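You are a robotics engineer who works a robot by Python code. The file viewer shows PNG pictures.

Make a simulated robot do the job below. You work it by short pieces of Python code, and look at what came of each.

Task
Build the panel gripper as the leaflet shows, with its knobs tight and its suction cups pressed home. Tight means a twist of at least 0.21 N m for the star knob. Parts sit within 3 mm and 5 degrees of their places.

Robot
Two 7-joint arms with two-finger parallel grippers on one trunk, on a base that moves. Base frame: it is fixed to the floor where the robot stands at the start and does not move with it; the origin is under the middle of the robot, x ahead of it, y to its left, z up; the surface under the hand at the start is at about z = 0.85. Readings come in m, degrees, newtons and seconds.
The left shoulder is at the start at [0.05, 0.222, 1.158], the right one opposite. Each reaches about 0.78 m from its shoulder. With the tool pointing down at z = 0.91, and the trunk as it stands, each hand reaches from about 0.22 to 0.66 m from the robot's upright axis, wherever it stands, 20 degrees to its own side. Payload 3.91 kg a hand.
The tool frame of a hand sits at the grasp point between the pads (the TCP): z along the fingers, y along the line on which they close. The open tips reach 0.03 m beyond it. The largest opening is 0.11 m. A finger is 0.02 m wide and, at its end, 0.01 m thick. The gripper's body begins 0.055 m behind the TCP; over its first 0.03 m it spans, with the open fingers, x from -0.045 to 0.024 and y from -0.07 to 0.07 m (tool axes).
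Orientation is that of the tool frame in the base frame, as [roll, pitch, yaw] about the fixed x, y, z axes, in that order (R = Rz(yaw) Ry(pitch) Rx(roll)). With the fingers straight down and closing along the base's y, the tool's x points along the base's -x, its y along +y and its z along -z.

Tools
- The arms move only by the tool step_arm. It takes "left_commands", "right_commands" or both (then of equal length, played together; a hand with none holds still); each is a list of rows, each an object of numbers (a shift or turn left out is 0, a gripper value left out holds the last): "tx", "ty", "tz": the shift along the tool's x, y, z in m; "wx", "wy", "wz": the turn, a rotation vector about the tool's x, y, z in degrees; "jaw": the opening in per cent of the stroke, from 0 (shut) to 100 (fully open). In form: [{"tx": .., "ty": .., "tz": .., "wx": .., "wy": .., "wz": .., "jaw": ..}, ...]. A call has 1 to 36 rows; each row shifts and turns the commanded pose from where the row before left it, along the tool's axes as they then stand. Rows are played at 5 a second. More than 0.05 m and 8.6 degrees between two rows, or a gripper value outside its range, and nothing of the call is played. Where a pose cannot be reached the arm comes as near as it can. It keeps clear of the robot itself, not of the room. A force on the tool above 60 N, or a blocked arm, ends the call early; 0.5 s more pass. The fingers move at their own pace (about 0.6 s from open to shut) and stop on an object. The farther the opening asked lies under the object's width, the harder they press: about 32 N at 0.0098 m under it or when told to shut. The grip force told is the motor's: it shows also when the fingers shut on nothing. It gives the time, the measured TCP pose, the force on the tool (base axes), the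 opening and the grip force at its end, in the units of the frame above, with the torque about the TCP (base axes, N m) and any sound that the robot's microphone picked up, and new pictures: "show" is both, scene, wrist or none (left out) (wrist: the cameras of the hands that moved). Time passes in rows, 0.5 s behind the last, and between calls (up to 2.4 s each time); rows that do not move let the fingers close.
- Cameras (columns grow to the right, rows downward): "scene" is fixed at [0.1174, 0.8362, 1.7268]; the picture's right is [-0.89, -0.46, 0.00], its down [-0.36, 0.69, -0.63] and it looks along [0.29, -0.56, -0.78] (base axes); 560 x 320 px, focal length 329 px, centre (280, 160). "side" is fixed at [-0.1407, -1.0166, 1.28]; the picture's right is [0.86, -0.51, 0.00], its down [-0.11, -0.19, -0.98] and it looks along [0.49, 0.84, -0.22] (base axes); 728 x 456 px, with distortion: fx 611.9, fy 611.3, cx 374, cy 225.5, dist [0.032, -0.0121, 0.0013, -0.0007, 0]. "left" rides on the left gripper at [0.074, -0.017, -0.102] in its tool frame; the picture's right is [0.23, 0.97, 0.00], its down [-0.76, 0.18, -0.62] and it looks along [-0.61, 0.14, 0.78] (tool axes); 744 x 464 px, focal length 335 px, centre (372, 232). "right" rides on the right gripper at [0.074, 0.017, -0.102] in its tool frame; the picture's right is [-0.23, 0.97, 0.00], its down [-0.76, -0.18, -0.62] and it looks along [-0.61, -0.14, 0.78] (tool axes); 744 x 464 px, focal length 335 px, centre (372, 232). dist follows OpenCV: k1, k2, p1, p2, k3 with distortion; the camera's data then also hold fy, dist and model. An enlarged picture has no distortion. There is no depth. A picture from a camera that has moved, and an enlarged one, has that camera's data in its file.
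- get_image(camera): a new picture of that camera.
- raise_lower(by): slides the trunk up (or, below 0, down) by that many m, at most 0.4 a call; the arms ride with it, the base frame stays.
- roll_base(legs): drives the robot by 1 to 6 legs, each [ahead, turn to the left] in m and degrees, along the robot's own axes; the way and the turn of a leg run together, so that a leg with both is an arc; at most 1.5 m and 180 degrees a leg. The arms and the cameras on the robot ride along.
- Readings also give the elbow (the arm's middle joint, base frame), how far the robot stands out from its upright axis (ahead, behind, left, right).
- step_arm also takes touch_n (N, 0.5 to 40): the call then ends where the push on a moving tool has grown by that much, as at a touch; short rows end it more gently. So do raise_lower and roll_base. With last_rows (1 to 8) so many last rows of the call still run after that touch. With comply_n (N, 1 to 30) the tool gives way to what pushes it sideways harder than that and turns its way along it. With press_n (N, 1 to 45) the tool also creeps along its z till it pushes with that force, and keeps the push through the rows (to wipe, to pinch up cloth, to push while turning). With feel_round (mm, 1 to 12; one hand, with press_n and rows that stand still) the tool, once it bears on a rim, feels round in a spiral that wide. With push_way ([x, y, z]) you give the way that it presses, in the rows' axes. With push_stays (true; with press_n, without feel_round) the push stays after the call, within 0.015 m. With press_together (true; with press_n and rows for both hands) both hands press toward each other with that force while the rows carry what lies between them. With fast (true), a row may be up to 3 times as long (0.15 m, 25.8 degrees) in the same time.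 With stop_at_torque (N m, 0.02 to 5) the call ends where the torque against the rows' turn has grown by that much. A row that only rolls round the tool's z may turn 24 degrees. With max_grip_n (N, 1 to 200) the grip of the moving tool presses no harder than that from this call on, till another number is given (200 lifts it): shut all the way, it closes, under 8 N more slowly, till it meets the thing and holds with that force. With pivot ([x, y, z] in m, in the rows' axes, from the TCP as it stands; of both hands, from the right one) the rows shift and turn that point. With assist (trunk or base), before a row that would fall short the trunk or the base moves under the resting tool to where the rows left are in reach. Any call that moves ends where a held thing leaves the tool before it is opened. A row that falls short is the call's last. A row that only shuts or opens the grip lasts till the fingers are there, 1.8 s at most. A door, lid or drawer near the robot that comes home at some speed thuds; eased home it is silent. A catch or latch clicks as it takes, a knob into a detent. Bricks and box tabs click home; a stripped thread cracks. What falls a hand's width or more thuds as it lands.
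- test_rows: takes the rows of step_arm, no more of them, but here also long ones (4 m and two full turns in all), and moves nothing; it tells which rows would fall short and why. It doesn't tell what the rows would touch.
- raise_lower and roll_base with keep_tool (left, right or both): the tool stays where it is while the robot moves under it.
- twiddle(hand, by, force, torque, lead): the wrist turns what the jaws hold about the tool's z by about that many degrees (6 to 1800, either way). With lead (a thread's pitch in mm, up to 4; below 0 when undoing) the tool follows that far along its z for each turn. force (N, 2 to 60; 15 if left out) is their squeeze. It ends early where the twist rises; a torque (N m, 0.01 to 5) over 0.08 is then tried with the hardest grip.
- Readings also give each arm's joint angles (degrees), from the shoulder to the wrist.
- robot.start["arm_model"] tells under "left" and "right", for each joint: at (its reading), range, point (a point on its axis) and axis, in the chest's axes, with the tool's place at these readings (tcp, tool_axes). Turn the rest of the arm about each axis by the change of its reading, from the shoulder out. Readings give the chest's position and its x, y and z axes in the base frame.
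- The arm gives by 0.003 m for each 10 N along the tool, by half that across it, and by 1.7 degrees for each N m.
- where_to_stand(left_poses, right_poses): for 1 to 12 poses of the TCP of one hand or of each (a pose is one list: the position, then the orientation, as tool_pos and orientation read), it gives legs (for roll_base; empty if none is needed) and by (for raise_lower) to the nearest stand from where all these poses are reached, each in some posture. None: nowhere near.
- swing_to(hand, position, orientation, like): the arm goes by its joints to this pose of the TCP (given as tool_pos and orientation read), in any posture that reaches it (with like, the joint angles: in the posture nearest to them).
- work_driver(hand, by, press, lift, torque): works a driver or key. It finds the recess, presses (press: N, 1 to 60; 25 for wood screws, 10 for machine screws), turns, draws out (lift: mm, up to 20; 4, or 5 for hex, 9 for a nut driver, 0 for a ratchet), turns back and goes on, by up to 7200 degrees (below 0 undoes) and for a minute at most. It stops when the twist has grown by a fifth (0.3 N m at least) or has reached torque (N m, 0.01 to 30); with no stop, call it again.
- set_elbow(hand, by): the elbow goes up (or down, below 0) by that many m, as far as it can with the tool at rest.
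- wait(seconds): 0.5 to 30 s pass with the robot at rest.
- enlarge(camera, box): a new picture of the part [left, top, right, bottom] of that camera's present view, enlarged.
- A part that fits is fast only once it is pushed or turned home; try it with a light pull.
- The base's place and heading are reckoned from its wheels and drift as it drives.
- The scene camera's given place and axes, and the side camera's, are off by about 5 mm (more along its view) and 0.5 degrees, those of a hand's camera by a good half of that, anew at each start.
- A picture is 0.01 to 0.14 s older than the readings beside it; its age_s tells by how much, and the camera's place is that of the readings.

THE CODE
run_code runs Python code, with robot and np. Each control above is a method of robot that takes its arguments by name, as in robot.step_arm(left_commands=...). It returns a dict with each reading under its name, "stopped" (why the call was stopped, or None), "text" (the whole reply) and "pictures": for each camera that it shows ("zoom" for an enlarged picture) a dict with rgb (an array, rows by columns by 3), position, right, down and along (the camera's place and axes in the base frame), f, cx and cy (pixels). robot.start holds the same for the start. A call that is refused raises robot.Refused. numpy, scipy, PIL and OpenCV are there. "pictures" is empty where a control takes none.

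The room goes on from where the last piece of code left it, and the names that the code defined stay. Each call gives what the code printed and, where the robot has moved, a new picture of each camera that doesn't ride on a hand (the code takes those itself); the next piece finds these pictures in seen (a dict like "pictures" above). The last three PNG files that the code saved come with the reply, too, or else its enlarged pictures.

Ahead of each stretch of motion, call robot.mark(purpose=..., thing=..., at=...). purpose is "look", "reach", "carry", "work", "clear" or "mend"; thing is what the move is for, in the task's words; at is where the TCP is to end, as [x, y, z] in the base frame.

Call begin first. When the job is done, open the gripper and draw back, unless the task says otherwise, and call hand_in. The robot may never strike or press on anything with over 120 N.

Request:
begin()

```text
The code runs in /workdir/runs/start0.
clock: 0.0
left_tool_pos: [0.3476, 0.274, 1.2673]
left_orientation: [-180.0, 0.0, -180.0]
left_wrist_force: [-0.2, 0.9, 0.3]
left_torque: [0.02, 0.01, 0.0]
left_grip_width: 0.1101
left_grip_force: 0.0
left_joint angles: [-14.1, 134.9, 45.5, 95.0, 137.3, -105.0, 35.7]
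left_elbow: [0.1185, 0.424, 1.3685]
right_tool_pos: [0.4026, -0.0304, 1.1397]
right_orientation: [179.9, 0.0, 179.9]
right_wrist_force: [1.0, 0.0, -0.1]
right_torque: [0.0, 0.0, 0.01]
right_grip_width: 0.1099
right_grip_force: 0.0
right_joint angles: [108.7, 18.3, -80.8, 91.9, -71.3, 103.9, -102.7]
right_elbow: [0.3205, -0.2965, 1.2523]
trunk travel left (down, up): [-0.4, 0.082]
robot x, y, heading: [-0.005, -0.0038, 0.1]
stands out: [0.447, 0.293, 0.498, 0.358]
chest position: [-0.001, 0.0, 1.157]
chest axes: [[1.0, 0.0, 0.0], [0.0, 1.0, 0.0], [0.0, 0.0, 1.0]]
at 0 s; pictures: scene, side
```

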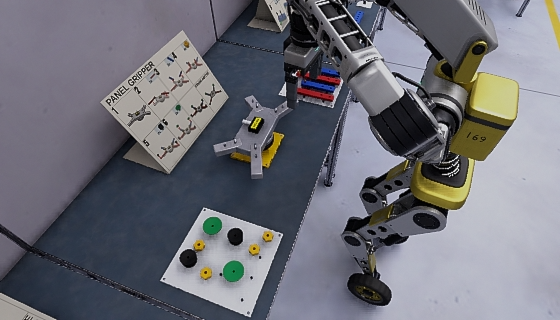

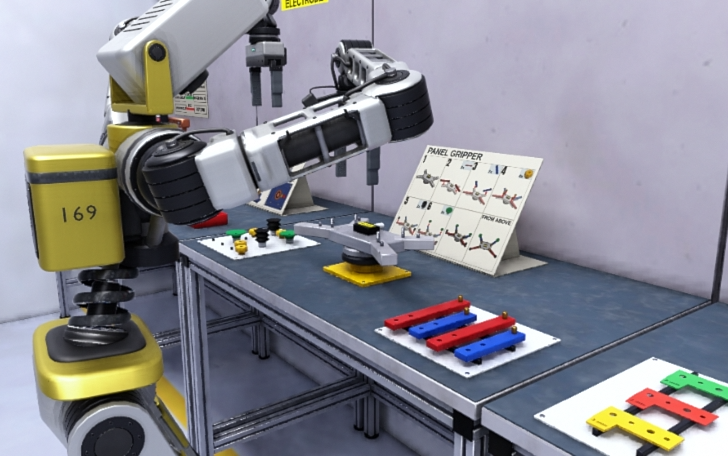

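```python
from PIL import Image
import os
def save(p, name, scale=1):
    im = Image.fromarray(np.asarray(p['rgb']).astype(np.uint8))
    if scale!=1: im = im.resize((int(im.width*scale), int(im.height*scale)), Image.LANCZOS)
    im.save(name)
print(robot.start.keys())
print(robot.start['arm_model'])
r = robot.enlarge(camera='side', box=[390,135,560,285]); z=r['pictures']['zoom']; print(z['rgb'].shape); save(z,'leaf_side.png')
L = robot.get_image(camera='left'); print(L['text']); save(L['pictures']['left'],'left.png')
R = robot.get_image(camera='right'); save(R['pictures']['right'],'right.png')
```

```text
dict_keys(['stopped', 'text', 'clock', 'left_tool_pos', 'left_orientation', 'left_wrist_force', 'left_torque', 'left_grip_width', 'left_grip_force', 'left_joint angles', 'left_elbow', 'right_tool_pos', 'right_orientation', 'right_wrist_force', 'right_torque', 'right_grip_width', 'right_grip_force', 'right_joint angles', 'right_elbow', 'trunk travel left (down, up)', 'robot x, y, heading', 'stands out', 'chest position', 'chest axes', 'pictures', 'arm_model'])
{'left': {'at': [-14.12, 134.89, 45.52, 94.99, 137.27, -104.98, 35.67], 'range': [[-66.0, 170.0], [-23.0, 147.0], [-147.0, 147.0], [2.0, 144.0], [-164.0, 164.0], [-115.0, 115.0], [-172.0, 172.0]], 'point': [[0.05, 0.1578, 0.0], [0.05, 0.2222, 0.0], [0.0654, 0.2855, 0.0611], [0.1173, 0.423, 0.2101], [0.1945, 0.3843, 0.2481], [0.3481, 0.274, 0.2987], [0.3481, 0.274, 0.2437]], 'axis': [[0.0, -1.0, 0.0], [0.9698, 0.0, -0.244], [-0.1722, -0.7085, -0.6844], [0.5709, 0.4944, -0.6555], [-0.7848, 0.5632, -0.2586], [-0.5831, -0.8124, 0.0001], [-0.0001, 0.0001, 1.0]], 'slides': [False, False, False, False, False, False, False], 'tcp': [0.3482, 0.274, 0.1087], 'tool_axes': [[-1.0, 0.0, -0.0001], [0.0, 1.0, -0.0001], [0.0001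, -0.0001, -1.0]]}, 'right': {'at': [108.67, 18.33, -80.76, 91.86, -71.27, 103.89, -102.65], 'range': [[-66.0, 170.0], [-23.0, 147.0], [-147.0, 147.0], [2.0, 144.0], [-164.0, 164.0], [-115.0, 115.0], [-172.0, 172.0]], 'point': [[0.05, -0.1578, 0.0], [0.05, -0.2222, 0.0], [0.1303, -0.2503, 0.0271], [0.3225, -0.2971, 0.0955], [0.3603, -0.2155, 0.124], [0.4021, -0.0302, 0.1713], [0.4021, -0.0301, 0.1163]], 'axis': [[0.0, -1.0, 0.0], [0.3201, 0.0, -0.9474], [0.8993, -0.3146, 0.3038], [-0.3638, -0.1525, 0.9189], [0.2134, 0.9466, 0.2416], [-0.9755, 0.22, -0.0003], [0.0007, 0.0015, -1.0]], 'slides': [False, False, False, False, False, False, False], 'tcp': [0.4022, -0.0299, -0.0187], 'tool_axes': [[-1.0, 0.0009, -0.0007], [0.0009, 1.0, 0.0015], [0.0007, 0.0015, -1.0]]}}
(453, 728, 3)
taken
at 0 s; pictures: leaf_side.png, left.png, right.png
```

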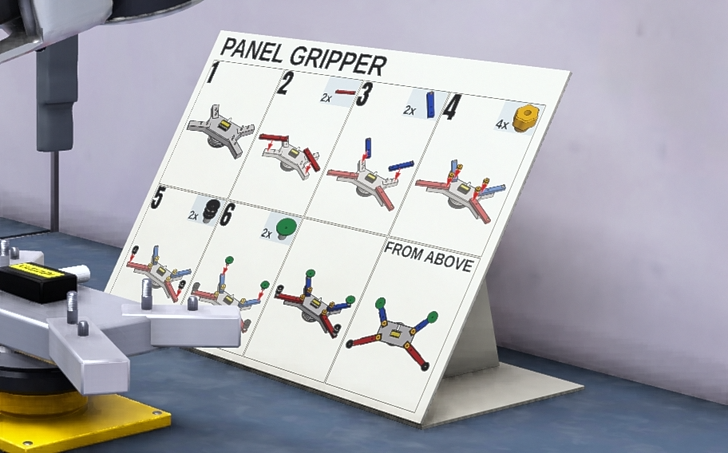

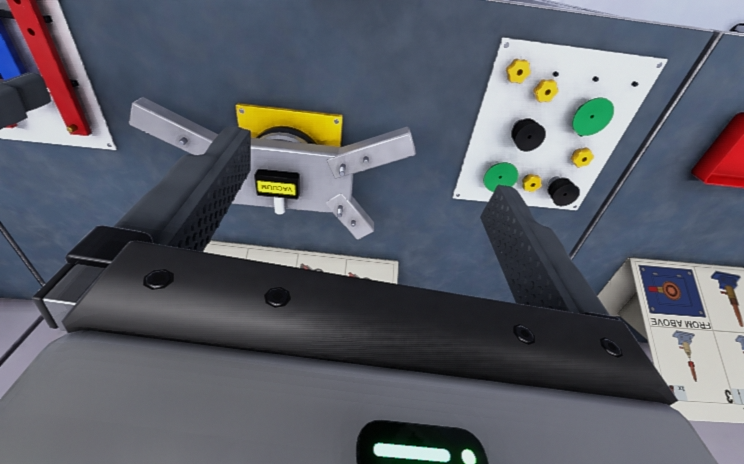

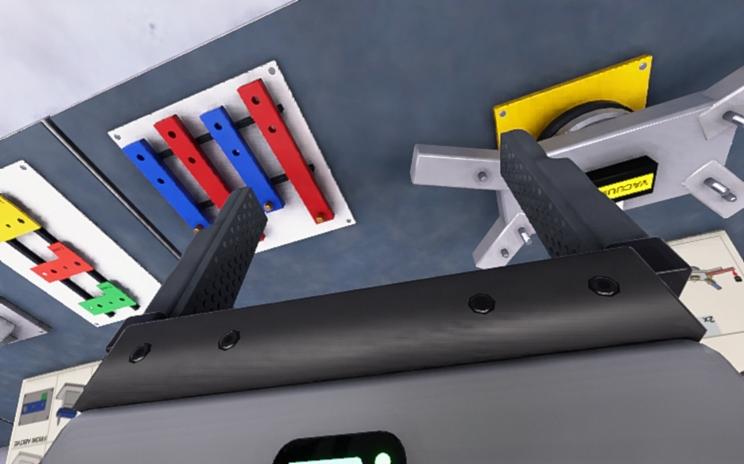

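```python
def zoom(cam, box, name, scale=1):
    r = robot.enlarge(camera=cam, box=box); z=r['pictures']['zoom']; save(z,name,scale); return z
z=zoom('side',[410,148,490,198],'a.png',1.5)
z=zoom('side',[455,155,545,211],'b.png',1.5)
z=zoom('side',[425,205,525,267],'c.png',1.5)
print({k:v for k,v in z.items() if k!='rgb'})
```

```text
{'position': array([-0.1407, -1.0166,  1.28  ]), 'right': array([ 0.8623, -0.5063,  0.    ]), 'down': array([-0.1104, -0.188 , -0.976 ]), 'along': array([ 0.4942,  0.8416, -0.218 ]), 'f': 4462.4, 'cx': -371.8, 'cy': 150.2, 'age_s': 0.019}
at 0 s; pictures: a.png, b.png, c.png
```

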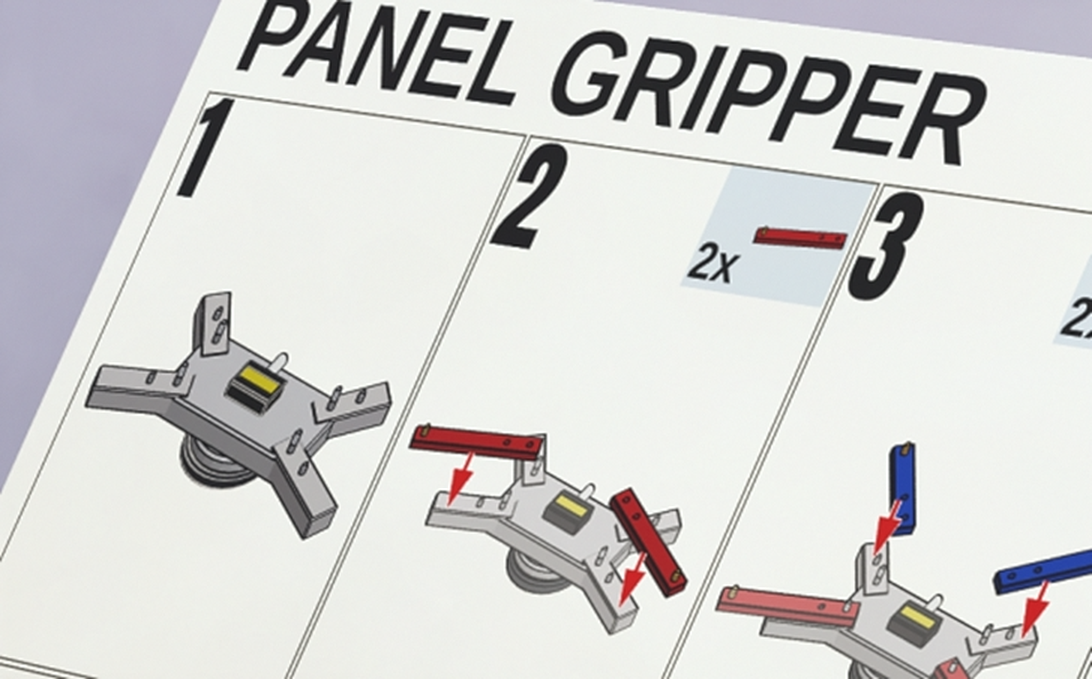

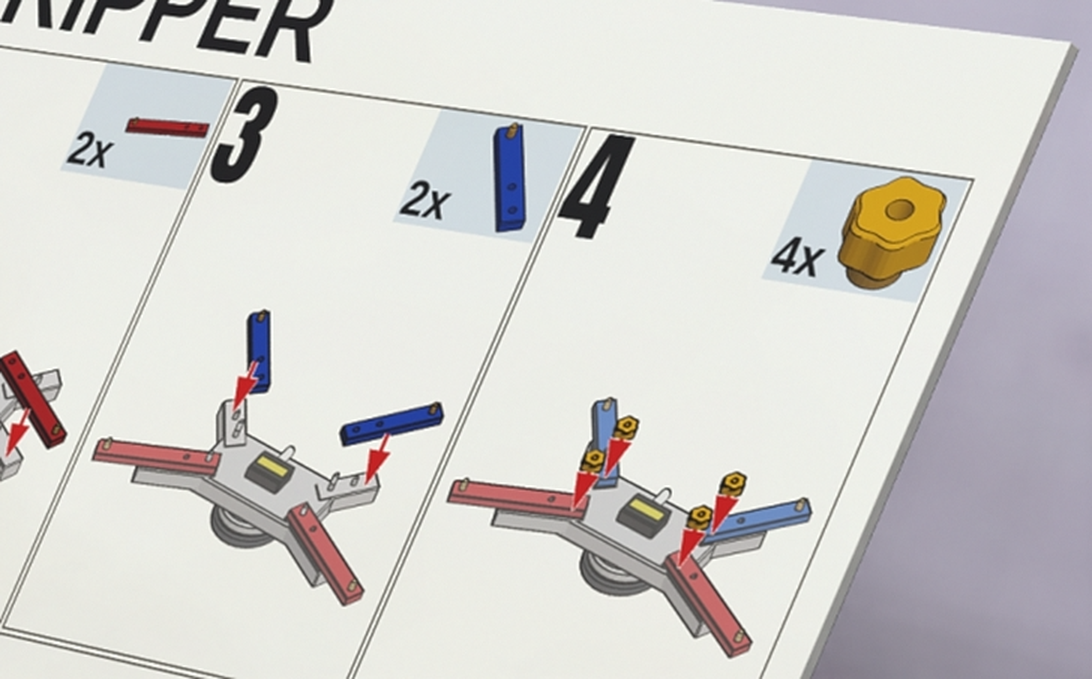

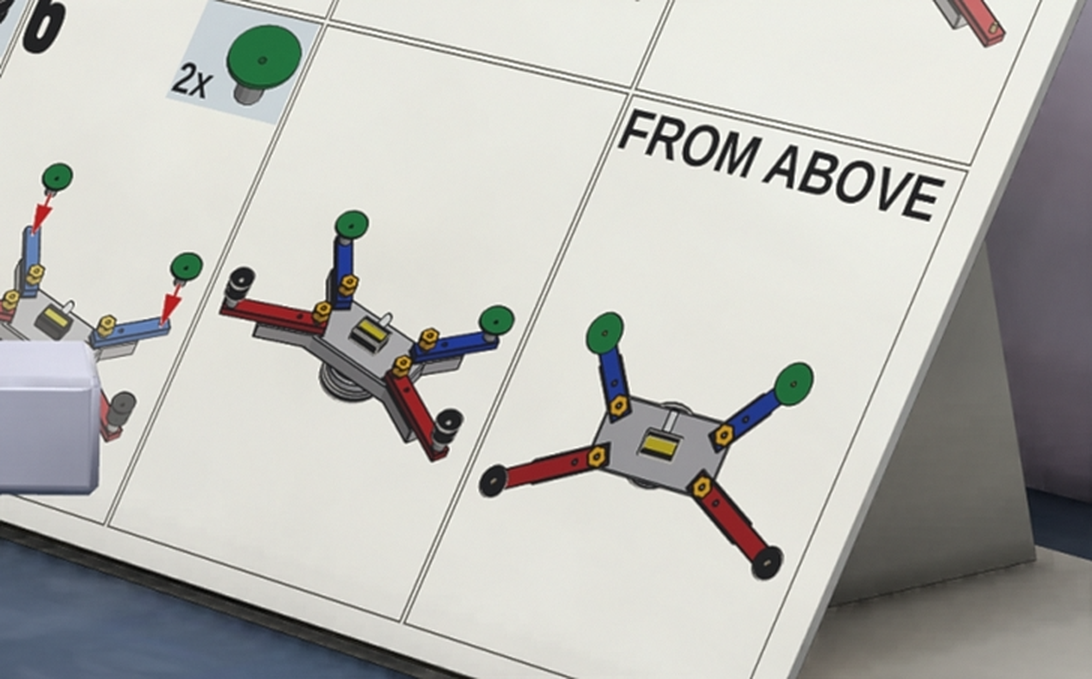

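```python
z=zoom('scene',[95,25,235,175],'a.png',2)
z=zoom('scene',[130,85,200,165],'b.png',2)
z=zoom('scene',[160,60,230,140],'c.png',2)
```

```text
at 0 s; pictures: a.png, b.png, c.png
```

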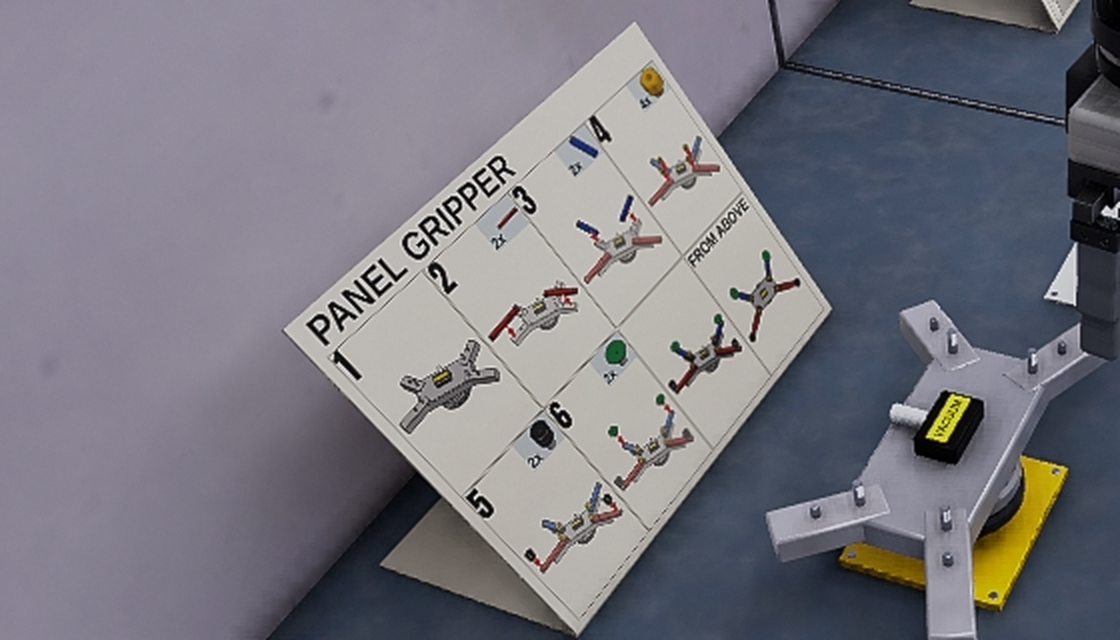

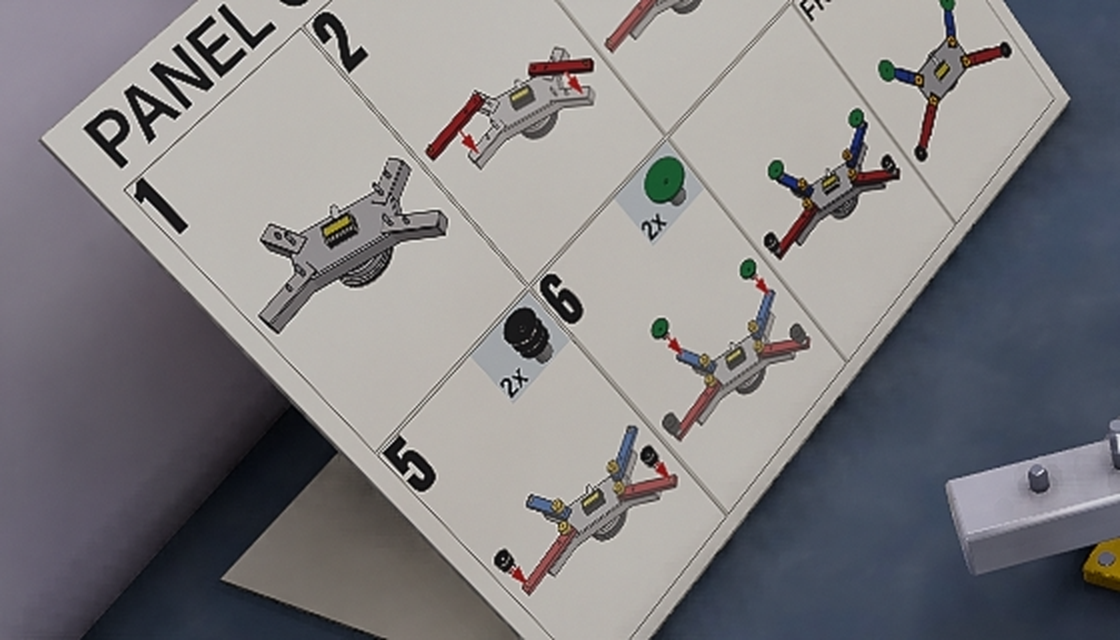

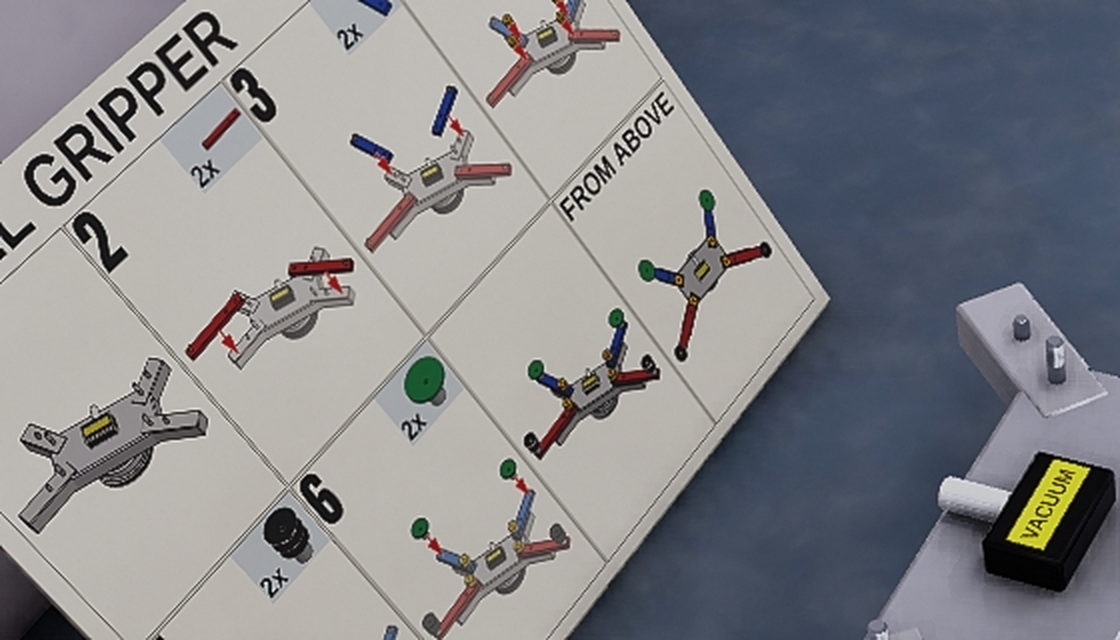

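```python
Z={}
Z['hub_scene']=zoom('scene',[200,88,310,186],'a.png',2)
Z['hub_side']=zoom('side',[285,205,445,295],'b.png',1.5)
Z['hub_left']=zoom('left',[230,90,430,250],'c.png',1.5)
for k,z in Z.items(): print(k,z['rgb'].shape,{a:v for a,v in z.items() if a!='rgb'})
```

```text
hub_scene (320, 560, 3) {'position': array([0.1174, 0.8362, 1.7268]), 'right': array([-0.8882, -0.4594,  0.    ]), 'down': array([-0.3562,  0.6886, -0.6317]), 'along': array([ 0.2902, -0.561 , -0.7753]), 'f': 1073.8, 'cx': 361.6, 'cy': 235.1, 'age_s': 0.023}
hub_side (453, 728, 3) {'position': array([-0.1407, -1.0166,  1.28  ]), 'right': array([ 0.8623, -0.5063,  0.    ]), 'down': array([-0.1104, -0.188 , -0.976 ]), 'along': array([ 0.4942,  0.8416, -0.218 ]), 'f': 2786.8, 'cx': 404.8, 'cy': 115.2, 'age_s': 0.019}
hub_left (464, 744, 3) {'position': array([0.2746, 0.2576, 1.3705]), 'right': array([-2.261e-01,  9.742e-01,  3.000e-04]), 'down': array([0.7623, 0.1767, 0.6227]), 'along': array([ 0.6065,  0.1409, -0.7824]), 'f': 972.7, 'cx': 493.8, 'cy': 411.8, 'age_s': 0.037}
at 0 s; pictures: a.png, b.png, c.png
```

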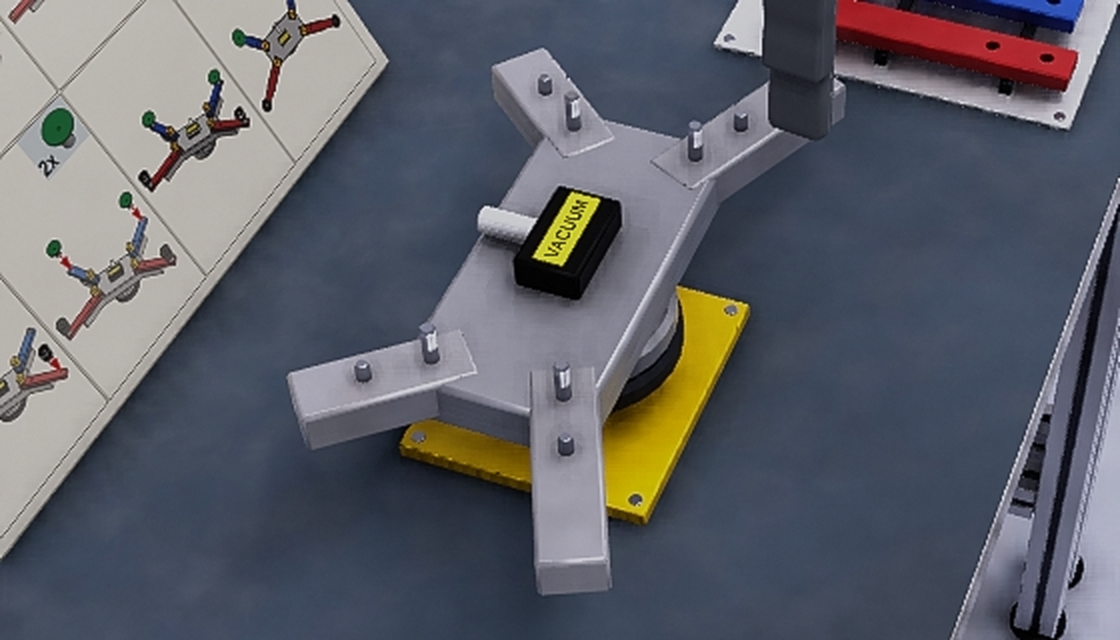

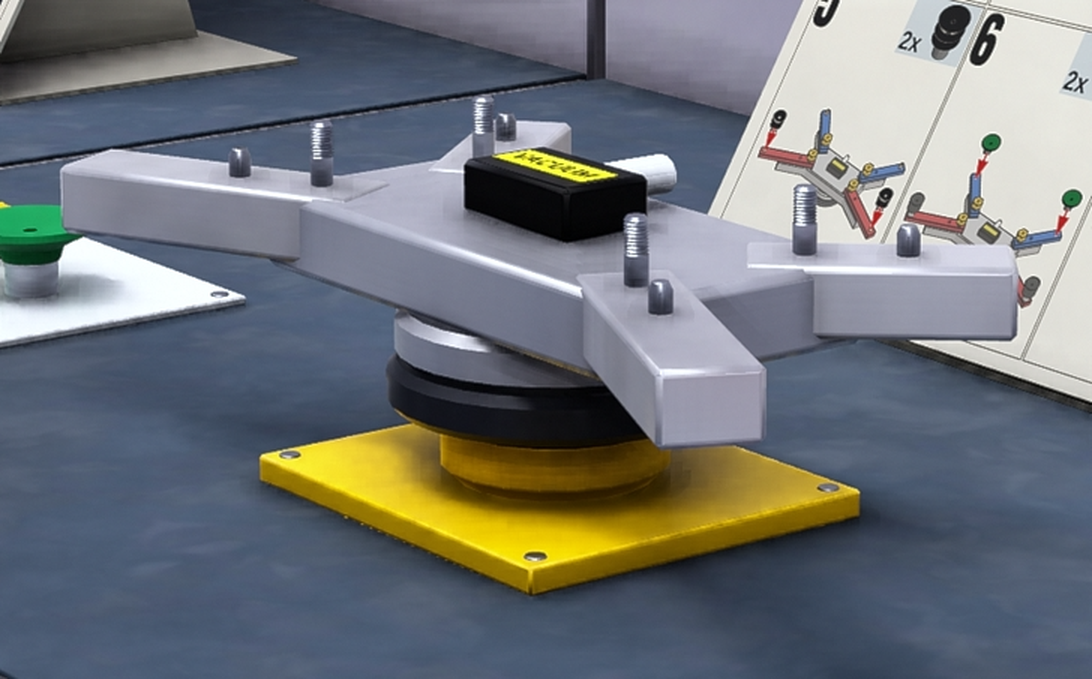

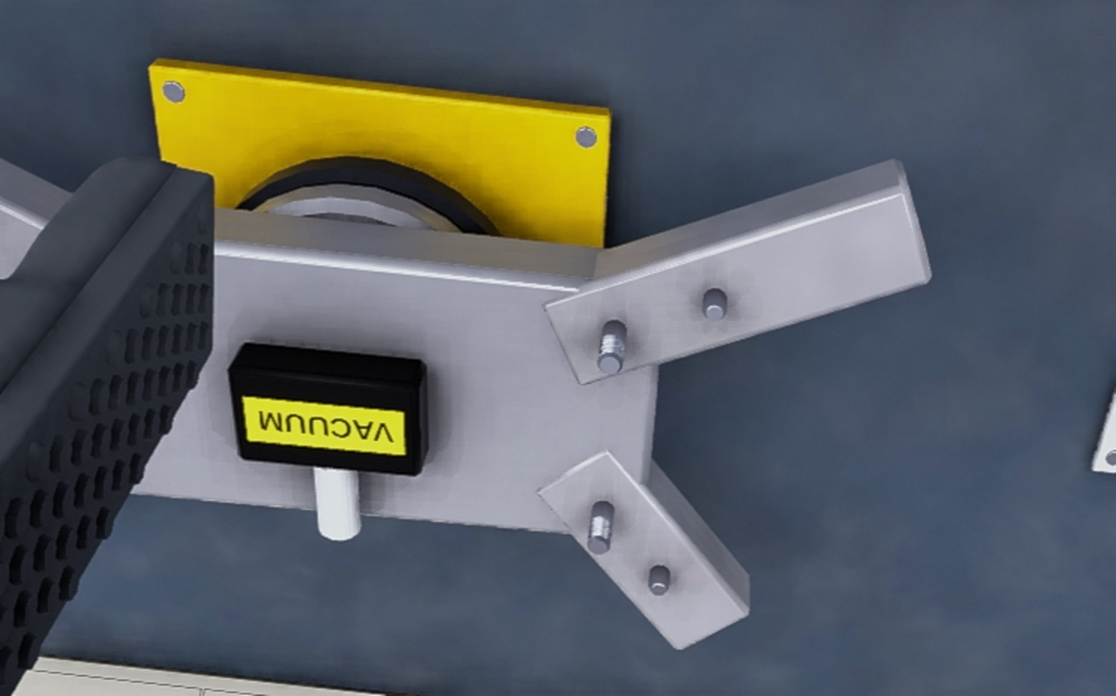

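```python
Z['arms_side']=zoom('side',[370,280,570,385],'a.png',1.5)
Z['arms_right']=zoom('right',[100,50,370,265],'b.png',1.5)
Z['arms_scene']=zoom('scene',[275,55,355,115],'c.png',2)
```

```text
at 0 s; pictures: a.png, b.png, c.png
```

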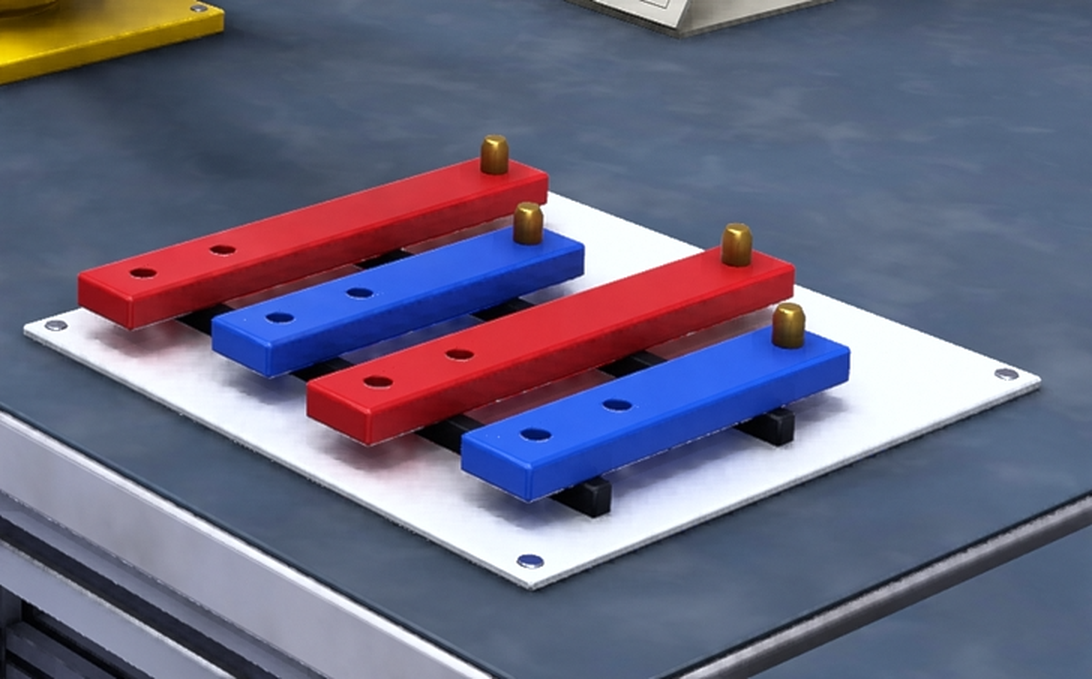

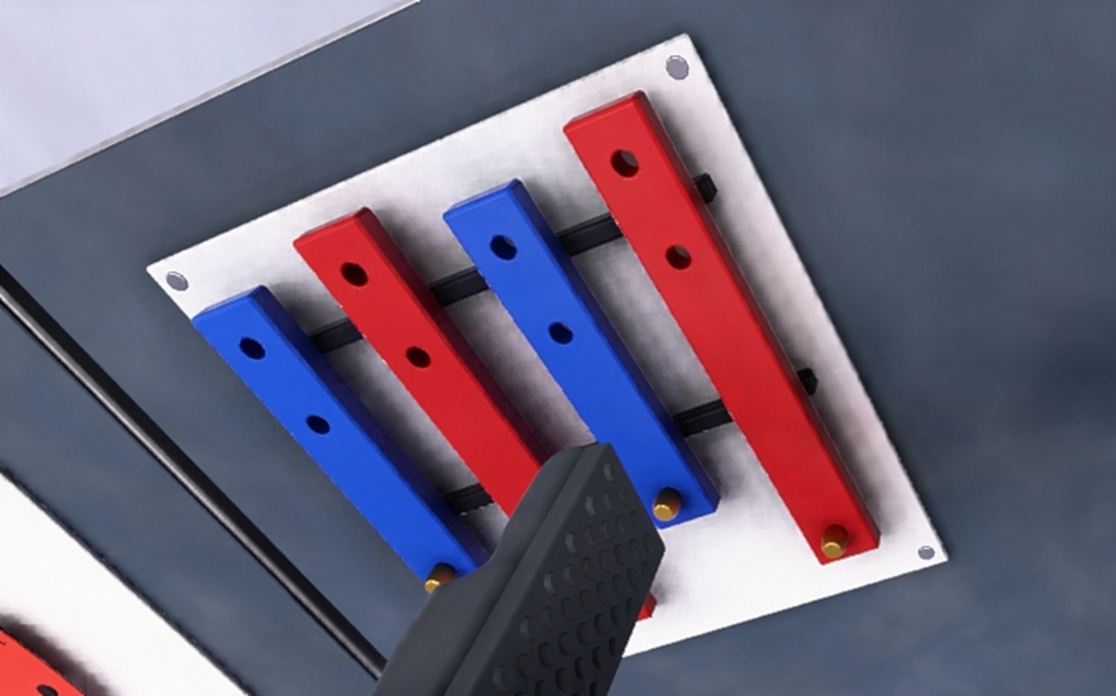

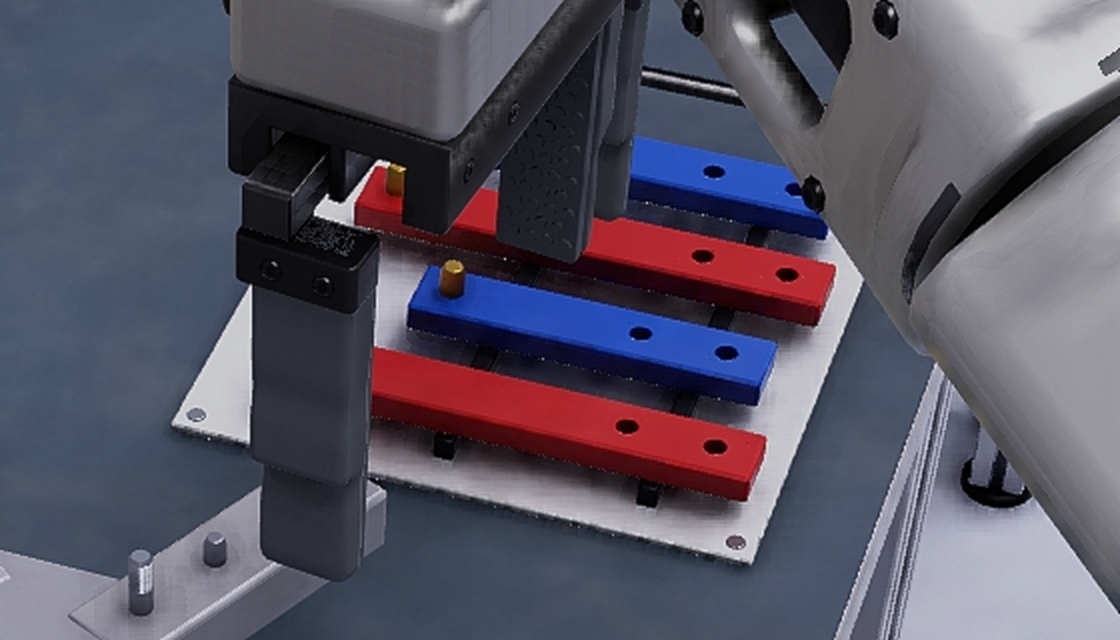

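```python
Z['kn_side']=zoom('side',[195,210,325,270],'a.png',1.5)
Z['kn_left']=zoom('left',[445,30,675,220],'b.png',1.5)
Z['kn_scene']=zoom('scene',[155,200,290,320],'c.png',2)
```

```text
at 0 s; pictures: a.png, b.png, c.png
```

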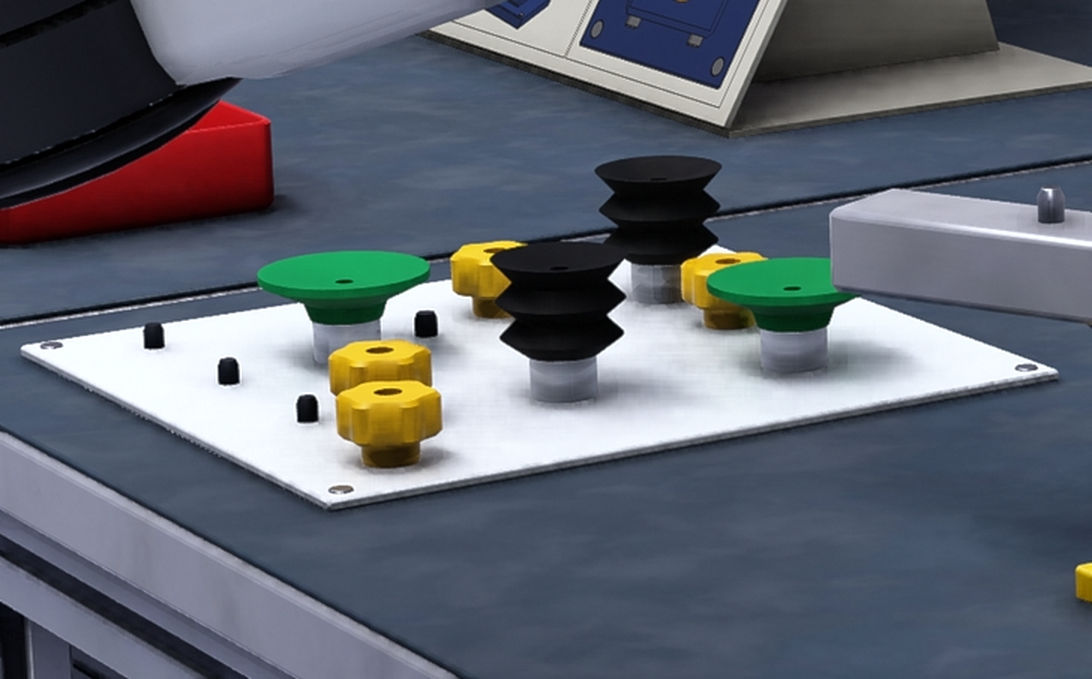

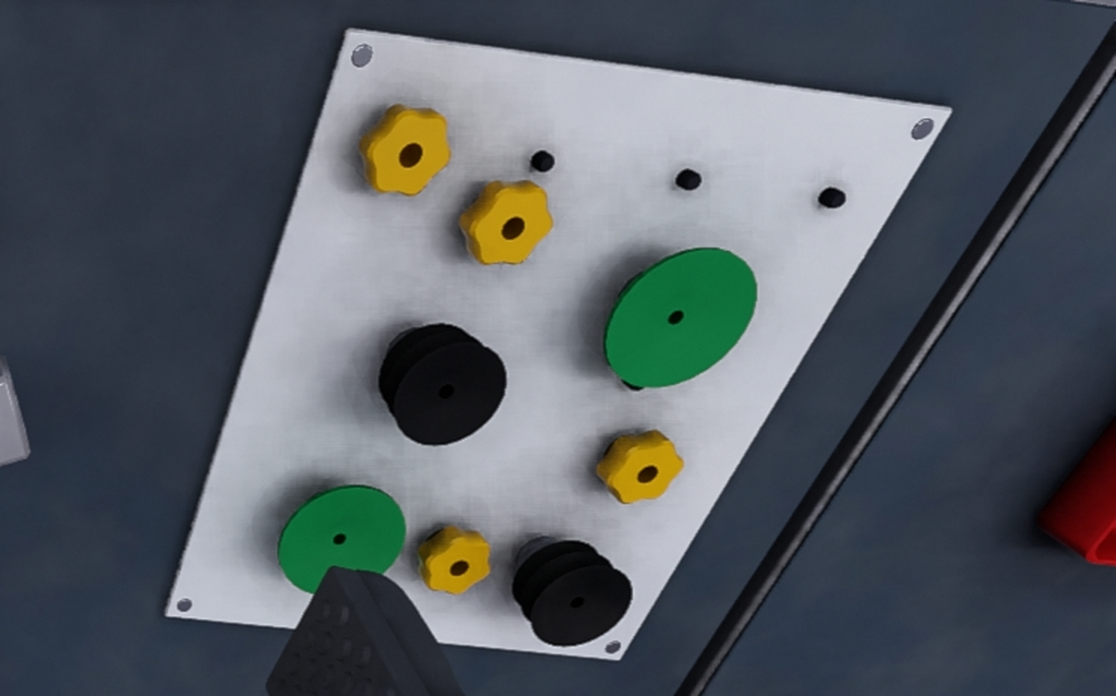

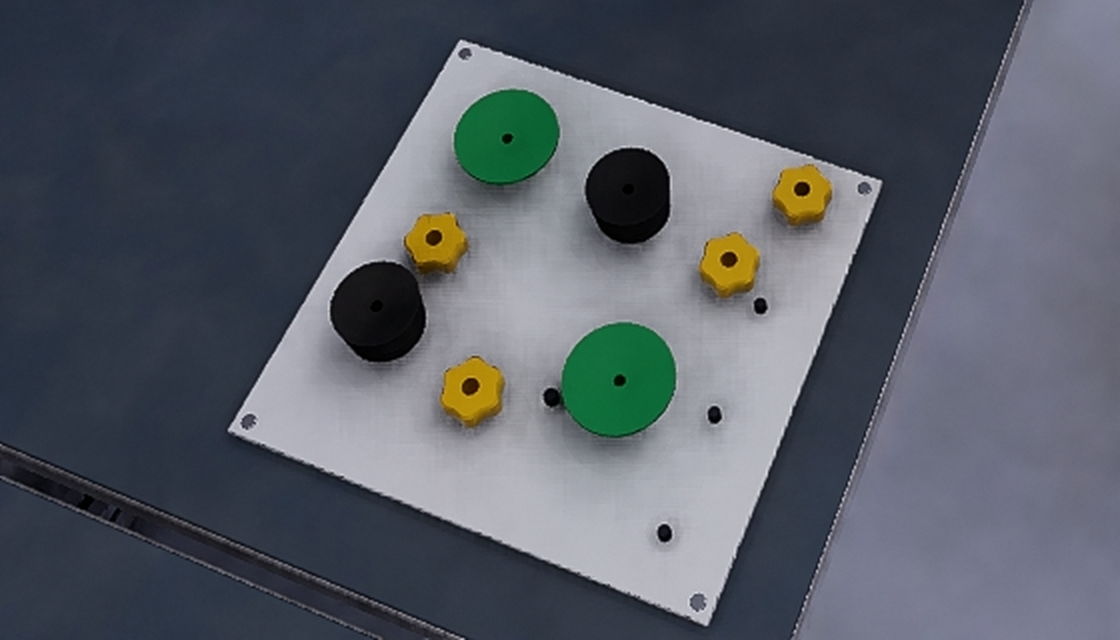

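```python
from scipy.spatial.transform import Rotation as Ro
from scipy.optimize import least_squares
import cv2
np.set_printoptions(precision=4, suppress=True, linewidth=160)
OBS=[]  # (camid, camdict, name, (u,v), sigma_px)
def camd(z): return {k:(np.array(z[k],float) if k in('position','right','down','along') else z[k]) for k in ('position','right','down','along','f','cx','cy')}
def add(cam,z,scale,pts,sig=1.0):
    for n,(u,v) in pts.items():
        OBS.append((cam,camd(z),n,((u+0.5)/scale-0.5,(v+0.5)/scale-0.5),sig))
add('scene',Z['hub_scene'],2,dict(sNL=(562,368),pNL=(566,440),sFL=(428,329),pFL=(363,366),sFR=(572,96),pFR=(545,79),sNR=(696,126),pNR=(741,116),yNR=(730,310),yNL=(636,499),yFL=(418,437),
   aNL=(1059,116),aFL=(729,37),r1h1=(1046,58),r1h2=(993,45)))
add('side',Z['hub_side'],1.5,dict(sNL=(321,123),pNL=(239,150),sFL=(483,98),pFL=(506,115),sNR=(636,215),pNR=(660,281),sFR=(805,186),pFR=(909,226),yNL=(289,455),yNR=(534,556),yFR=(827,488),kFR=(220,294)))
add('left',Z['hub_left'],1.5,dict(sNL=(610,363),pNL=(714,310),sFL=(598,544),pFL=(659,586),yNR=(173,91),yNL=(586,136)))
add('side',Z['arms_side'],1.5,dict(aNL=(56,325),aNR=(530,561),aFR=(1007,374),r1h1=(143,272),r1h2=(223,249),b1h1=(280,317),b1h2=(359,292),r2h1=(378,381),r2h2=(459,353),b2h1=(535,434),b2h2=(617,404),r1n=(495,138),b1n=(528,205),r2n=(737,226),b2n=(789,306),yFR=(199,8)))
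add('right',Z['arms_right'],1.5,dict(aNL=(677,67),aNR=(176,280),aFL=(926,552),r1h1=(625,162),r1h2=(678,256),b1h1=(503,247),b1h2=(560,332),r2h1=(354,274),r2h2=(418,356),b2h1=(252,348),b2h2=(317,424),r1n=(833,549),b1n=(664,511)))
add('scene',Z['arms_scene'],2,dict(aNL=(736,542),aFL=(196,414),r1h1=(715,446),r1h2=(627,426),b1h1=(726,353),b1h2=(640,333),r2h1=(787,274),r2h2=(702,256),b2h2=(713,171),b1n=(453,264),sNR=(139,556),pNR=(214,538)))
add('side',Z['kn_side'],1.5,dict(kNL=(50,345),kNR=(341,489),kFR=(1026,367),k1=(387,391),k2=(380,350),k3=(497,250),k4=(728,261),g1=(344,281),g2=(792,288),c1=(558,268),c2=(658,179),e1=(307,396),e2=(228,359),e3=(153,324),pNL=(1050,189)))
add('left',Z['kn_left'],1.5,dict(kNR=(362,55),kNL=(922,128),kFR=(184,605),kFL=(613,647),k1=(410,155),k2=(513,228),k3=(647,474),k4=(458,568),g1=(675,317),g2=(339,539),c1=(446,391),c2=(577,602)))
add('scene',Z['kn_scene'],2,dict(kNR=(864,188),kNL=(698,601),kFR=(465,54),kFL=(248,420),k1=(801,189),k2=(729,259),k3=(470,386),k4=(434,237),g1=(619,380),g2=(507,138),c1=(628,188),c2=(376,305)))
CAMS=['scene','side','left','right']
CORR={c:np.zeros(6) for c in CAMS}
def campose(cam,c,corr=None):
    k=CORR[cam] if corr is None else corr
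    Rm=np.stack([c['right'],c['down'],c['along']],1)
    U,_,Vt=np.linalg.svd(Rm); Rm=U@Vt
    return c['position']+Rm@k[:3], Rm@Ro.from_rotvec(k[3:]).as_matrix()
def proj(cam,c,P,corr=None):
    p,Rm=campose(cam,c,corr); q=(np.asarray(P)-p)@Rm
    return np.stack([c['f']*q[...,0]/q[...,2]+c['cx'],c['f']*q[...,1]/q[...,2]+c['cy']],-1)
def ray(cam,c,uv):
    p,Rm=campose(cam,c); d=Rm@np.array([(uv[0]-c['cx'])/c['f'],(uv[1]-c['cy'])/c['f'],1]); return p,d/np.linalg.norm(d)
def onz(cam,c,uv,z):
    p,d=ray(cam,c,uv); return p+d*(z-p[2])/d[2]
def tri(obs):
    A=np.zeros((3,3));b=np.zeros(3)
    for cam,c,n,uv,s in obs:
        p,d=ray(cam,c,uv);M=np.eye(3)-np.outer(d,d);A+=M;b+=M@p
    return np.linalg.solve(A,b)
PT={}
SAMEZ=[['sNL','sFL','sFR','sNR'],['pNL','pFL','pFR','pNR'],['yNL','yNR','yFL','yFR'],['aNL','aNR','aFL','aFR','kNL','kNR','kFL','kFR'],
       ['r1h1','r1h2','b1h1','b1h2','r2h1','r2h2','b2h1','b2h2'],['r1n','r2n','b1n','b2n'],['k1','k2','k3','k4'],['g1','g2'],['c1','c2']]
def bundle(verbose=True,extra=None):
    names=sorted({o[2] for o in OBS})
    inz={n for g in SAMEZ for n in g}
    names=[n for n in names if sum(o[2]==n for o in OBS)>=2 or n in inz]
    X0=[]
    for n in names:
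        ob=[o for o in OBS if o[2]==n]
        X0.append(PT[n] if n in PT else (tri(ob) if len({o[0] for o in ob})>1 else onz(ob[0][0],ob[0][1],ob[0][3],0.87)))
    idx={n:i for i,n in enumerate(names)}
    ob=[o for o in OBS if o[2] in idx]
    pos=np.array([o[1]['position'] for o in ob]); RM=np.array([campose(o[0],o[1],np.zeros(6))[1] for o in ob])
    ci=np.array([CAMS.index(o[0]) for o in ob]); pi=np.array([idx[o[2]] for o in ob])
    f=np.array([o[1]['f'] for o in ob]); cc=np.array([[o[1]['cx'],o[1]['cy']] for o in ob]); uv=np.array([o[3] for o in ob]); sg=np.array([o[4] for o in ob])
    prior=np.array([[.004,.004,.008]+[np.radians(.4)]*3]*2+[[.002,.002,.004]+[np.radians(.25)]*3]*2)
    def rp(x):
        K=x[:24].reshape(4,6);P=x[24:].reshape(-1,3)
        q=np.einsum('ni,nij->nj',P[pi]-pos,RM)-K[ci,:3]
        dR=Ro.from_rotvec(K[:,3:]).as_matrix()
        q=np.einsum('ni,nij->nj',q,dR[ci])
        return f[:,None]*q[:,:2]/q[:,2:]+cc-uv
    def res(x):
        K=x[:24].reshape(4,6);P=x[24:].reshape(-1,3)
        r=[(rp(x)/sg[:,None]).ravel(),(K/prior).ravel()]
        for g in SAMEZ:
            zz=P[[idx[n] for n in g if n in idx],2]
            if len(zz): r.append((zz-zz.mean())/0.0002)
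        if extra: r.append(np.array(extra({n:P[i] for n,i in idx.items()})))
        return np.concatenate(r)
    x0=np.concatenate([np.concatenate([CORR[c] for c in CAMS]),np.ravel(X0)])
    s=least_squares(res,x0,x_scale=0.001,loss='soft_l1',f_scale=2)
    K=s.x[:24].reshape(4,6);P=s.x[24:].reshape(-1,3)
    for i,c in enumerate(CAMS): CORR[c]=K[i].copy()
    cov=np.linalg.inv(s.jac.T@s.jac); sd=np.sqrt(np.diag(cov))[24:].reshape(-1,3)
    for n,i in idx.items(): PT[n]=P[i].copy()
    e=rp(s.x)
    print('rms',np.sqrt((e**2).mean()))
    for c in CAMS: print(c,CORR[c][:3]*1000,np.degrees(CORR[c][3:]))
    for o,ee in zip(ob,e):
        if np.abs(ee).max()>2.2*o[4]: print('big',o[0],o[2],ee)
    if verbose:
        for n,i in idx.items():
            if verbose is True or n in verbose: print(n,P[i],(sd[i]*1000).round(1))
bundle()
```

```text
rms 0.269249586777093
scene [-1.8008 -0.6712 -3.5992] [-0.0033  0.0985  0.1419]
side [-0.3363  3.5179  2.2708] [-0.1288  0.0655  0.0127]
left [-1.2258  0.5524 -1.4159] [-0.2638  0.1101 -0.2866]
right [ 0.6867 -0.7995 -2.2064] [0.0441 0.1118 0.1191]
aFL [ 0.6018 -0.1106  0.8539] [2.8 2.2 3. ]
aFR [ 0.6271 -0.3228  0.8539] [3.2 3.1 3. ]
aNL [ 0.3899 -0.1366  0.8539] [2.2 2.1 3. ]
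aNR [ 0.4155 -0.3485  0.8539] [2.4 2.9 3. ]
b1h1 [ 0.4261 -0.2117  0.8756] [2.3 2.3 3. ]
b1h2 [ 0.4596 -0.2075  0.8757] [2.3 2.3 3. ]
b1n [ 0.5349 -0.1978  0.8875] [2.5 2.3 3. ]
b2h1 [ 0.4392 -0.3204  0.8756] [2.4 2.7 3. ]
b2h2 [ 0.4729 -0.3165  0.8757] [2.4 2.7 3. ]
b2n [ 0.548  -0.307   0.8874] [2.9 2.9 3. ]
c1 [0.4162 0.5289 0.8957] [2.5 2.6 2.9]
c2 [0.4934 0.639  0.8957] [2.8 3.1 2.9]
g1 [0.3717 0.6116 0.8797] [2.5 3.  3. ]
g2 [0.4958 0.5273 0.8797] [2.7 2.7 3. ]
k1 [0.3419 0.4797 0.8756] [2.3 2.4 3. ]
k2 [0.3567 0.5314 0.8756] [2.4 2.6 3. ]
k3 [0.4366 0.6464 0.8756] [2.7 3.1 3. ]
k4 [0.4988 0.5905 0.8756] [2.8 2.9 3. ]
kFL [0.5326 0.7061 0.8539] [3.1 3.5 3. ]
kFR [0.5595 0.484  0.8539] [2.8 2.6 3. ]
kNL [0.2904 0.6767 0.854 ] [2.6 3.2 3. ]
kNR [0.3178 0.4546 0.8539] [2.3 2.3 3. ]
pFL [0.5906 0.3005 0.9584] [2.7 2.  2.7]
pFR [0.6181 0.079  0.9585] [2.7 2.1 2.7]
pNL [0.4803 0.296  0.9584] [2.3 1.9 2.7]
pNR [0.5098 0.0568 0.9585] [2.3 1.9 2.7]
r1h1 [ 0.4095 -0.1583  0.8757] [2.2 2.1 3. ]
r1h2 [ 0.4431 -0.1543  0.8756] [2.3 2.1 3. ]
r1n [ 0.5679 -0.1387  0.8874] [2.6 2.2 3. ]
r2h1 [ 0.4228 -0.2674  0.8757] [2.3 2.5 3. ]
r2h2 [ 0.4563 -0.263   0.8757] [2.3 2.5 3. ]
r2n [ 0.5812 -0.2473  0.8874] [3.  2.8 3. ]
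sFL [0.5676 0.2756 0.9717] [2.6 1.9 2.7]
sFR [0.5896 0.0975 0.9717] [2.6 2.1 2.7]
sNL [0.4985 0.2674 0.9716] [2.3 1.9 2.7]
sNR [0.5204 0.0888 0.9718] [2.4 1.9 2.7]
yFL [0.5966 0.2615 0.8599] [3.  2.3 3. ]
yFR [0.6134 0.1179 0.8599] [2.9 2.6 3. ]
yNL [0.4736 0.2461 0.8599] [2.4 1.9 3. ]
yNR [0.4911 0.1035 0.8599] [2.3 1.9 3. ]
at 0 s; pictures: none, as the robot has not moved
```

```python
Z['base_scene']=zoom('scene',[240,130,500,320],'a.png',2)
Z['base_side']=zoom('side',[0,200,400,456],'b.png',1.5)
S0=robot.get_image(camera='scene')['pictures']['scene']; D0=robot.get_image(camera='side')['pictures']['side']
print({k:v for k,v in D0.items() if k!='rgb'})
for uv in [(268,310),(310,190),(345,85)]: print(onz('scene',camd(S0),uv,0.85))
```

```text
{'position': array([-0.1407, -1.0166,  1.28  ]), 'right': array([ 0.8623, -0.5063,  0.    ]), 'down': array([-0.1104, -0.188 , -0.976 ]), 'along': array([ 0.4942,  0.8416, -0.218 ]), 'f': 611.9, 'cx': 374.0, 'cy': 225.5, 'fy': 611.3, 'dist': array([ 0.032 , -0.0121,  0.0013, -0.0007,  0.    ]), 'model': 'radial', 'age_s': 0.019}
[0.2503 0.6479 0.85  ]
[0.3033 0.2675 0.85  ]
[ 0.388  -0.2897  0.85  ]
at 0 s; pictures: a.png, b.png
```

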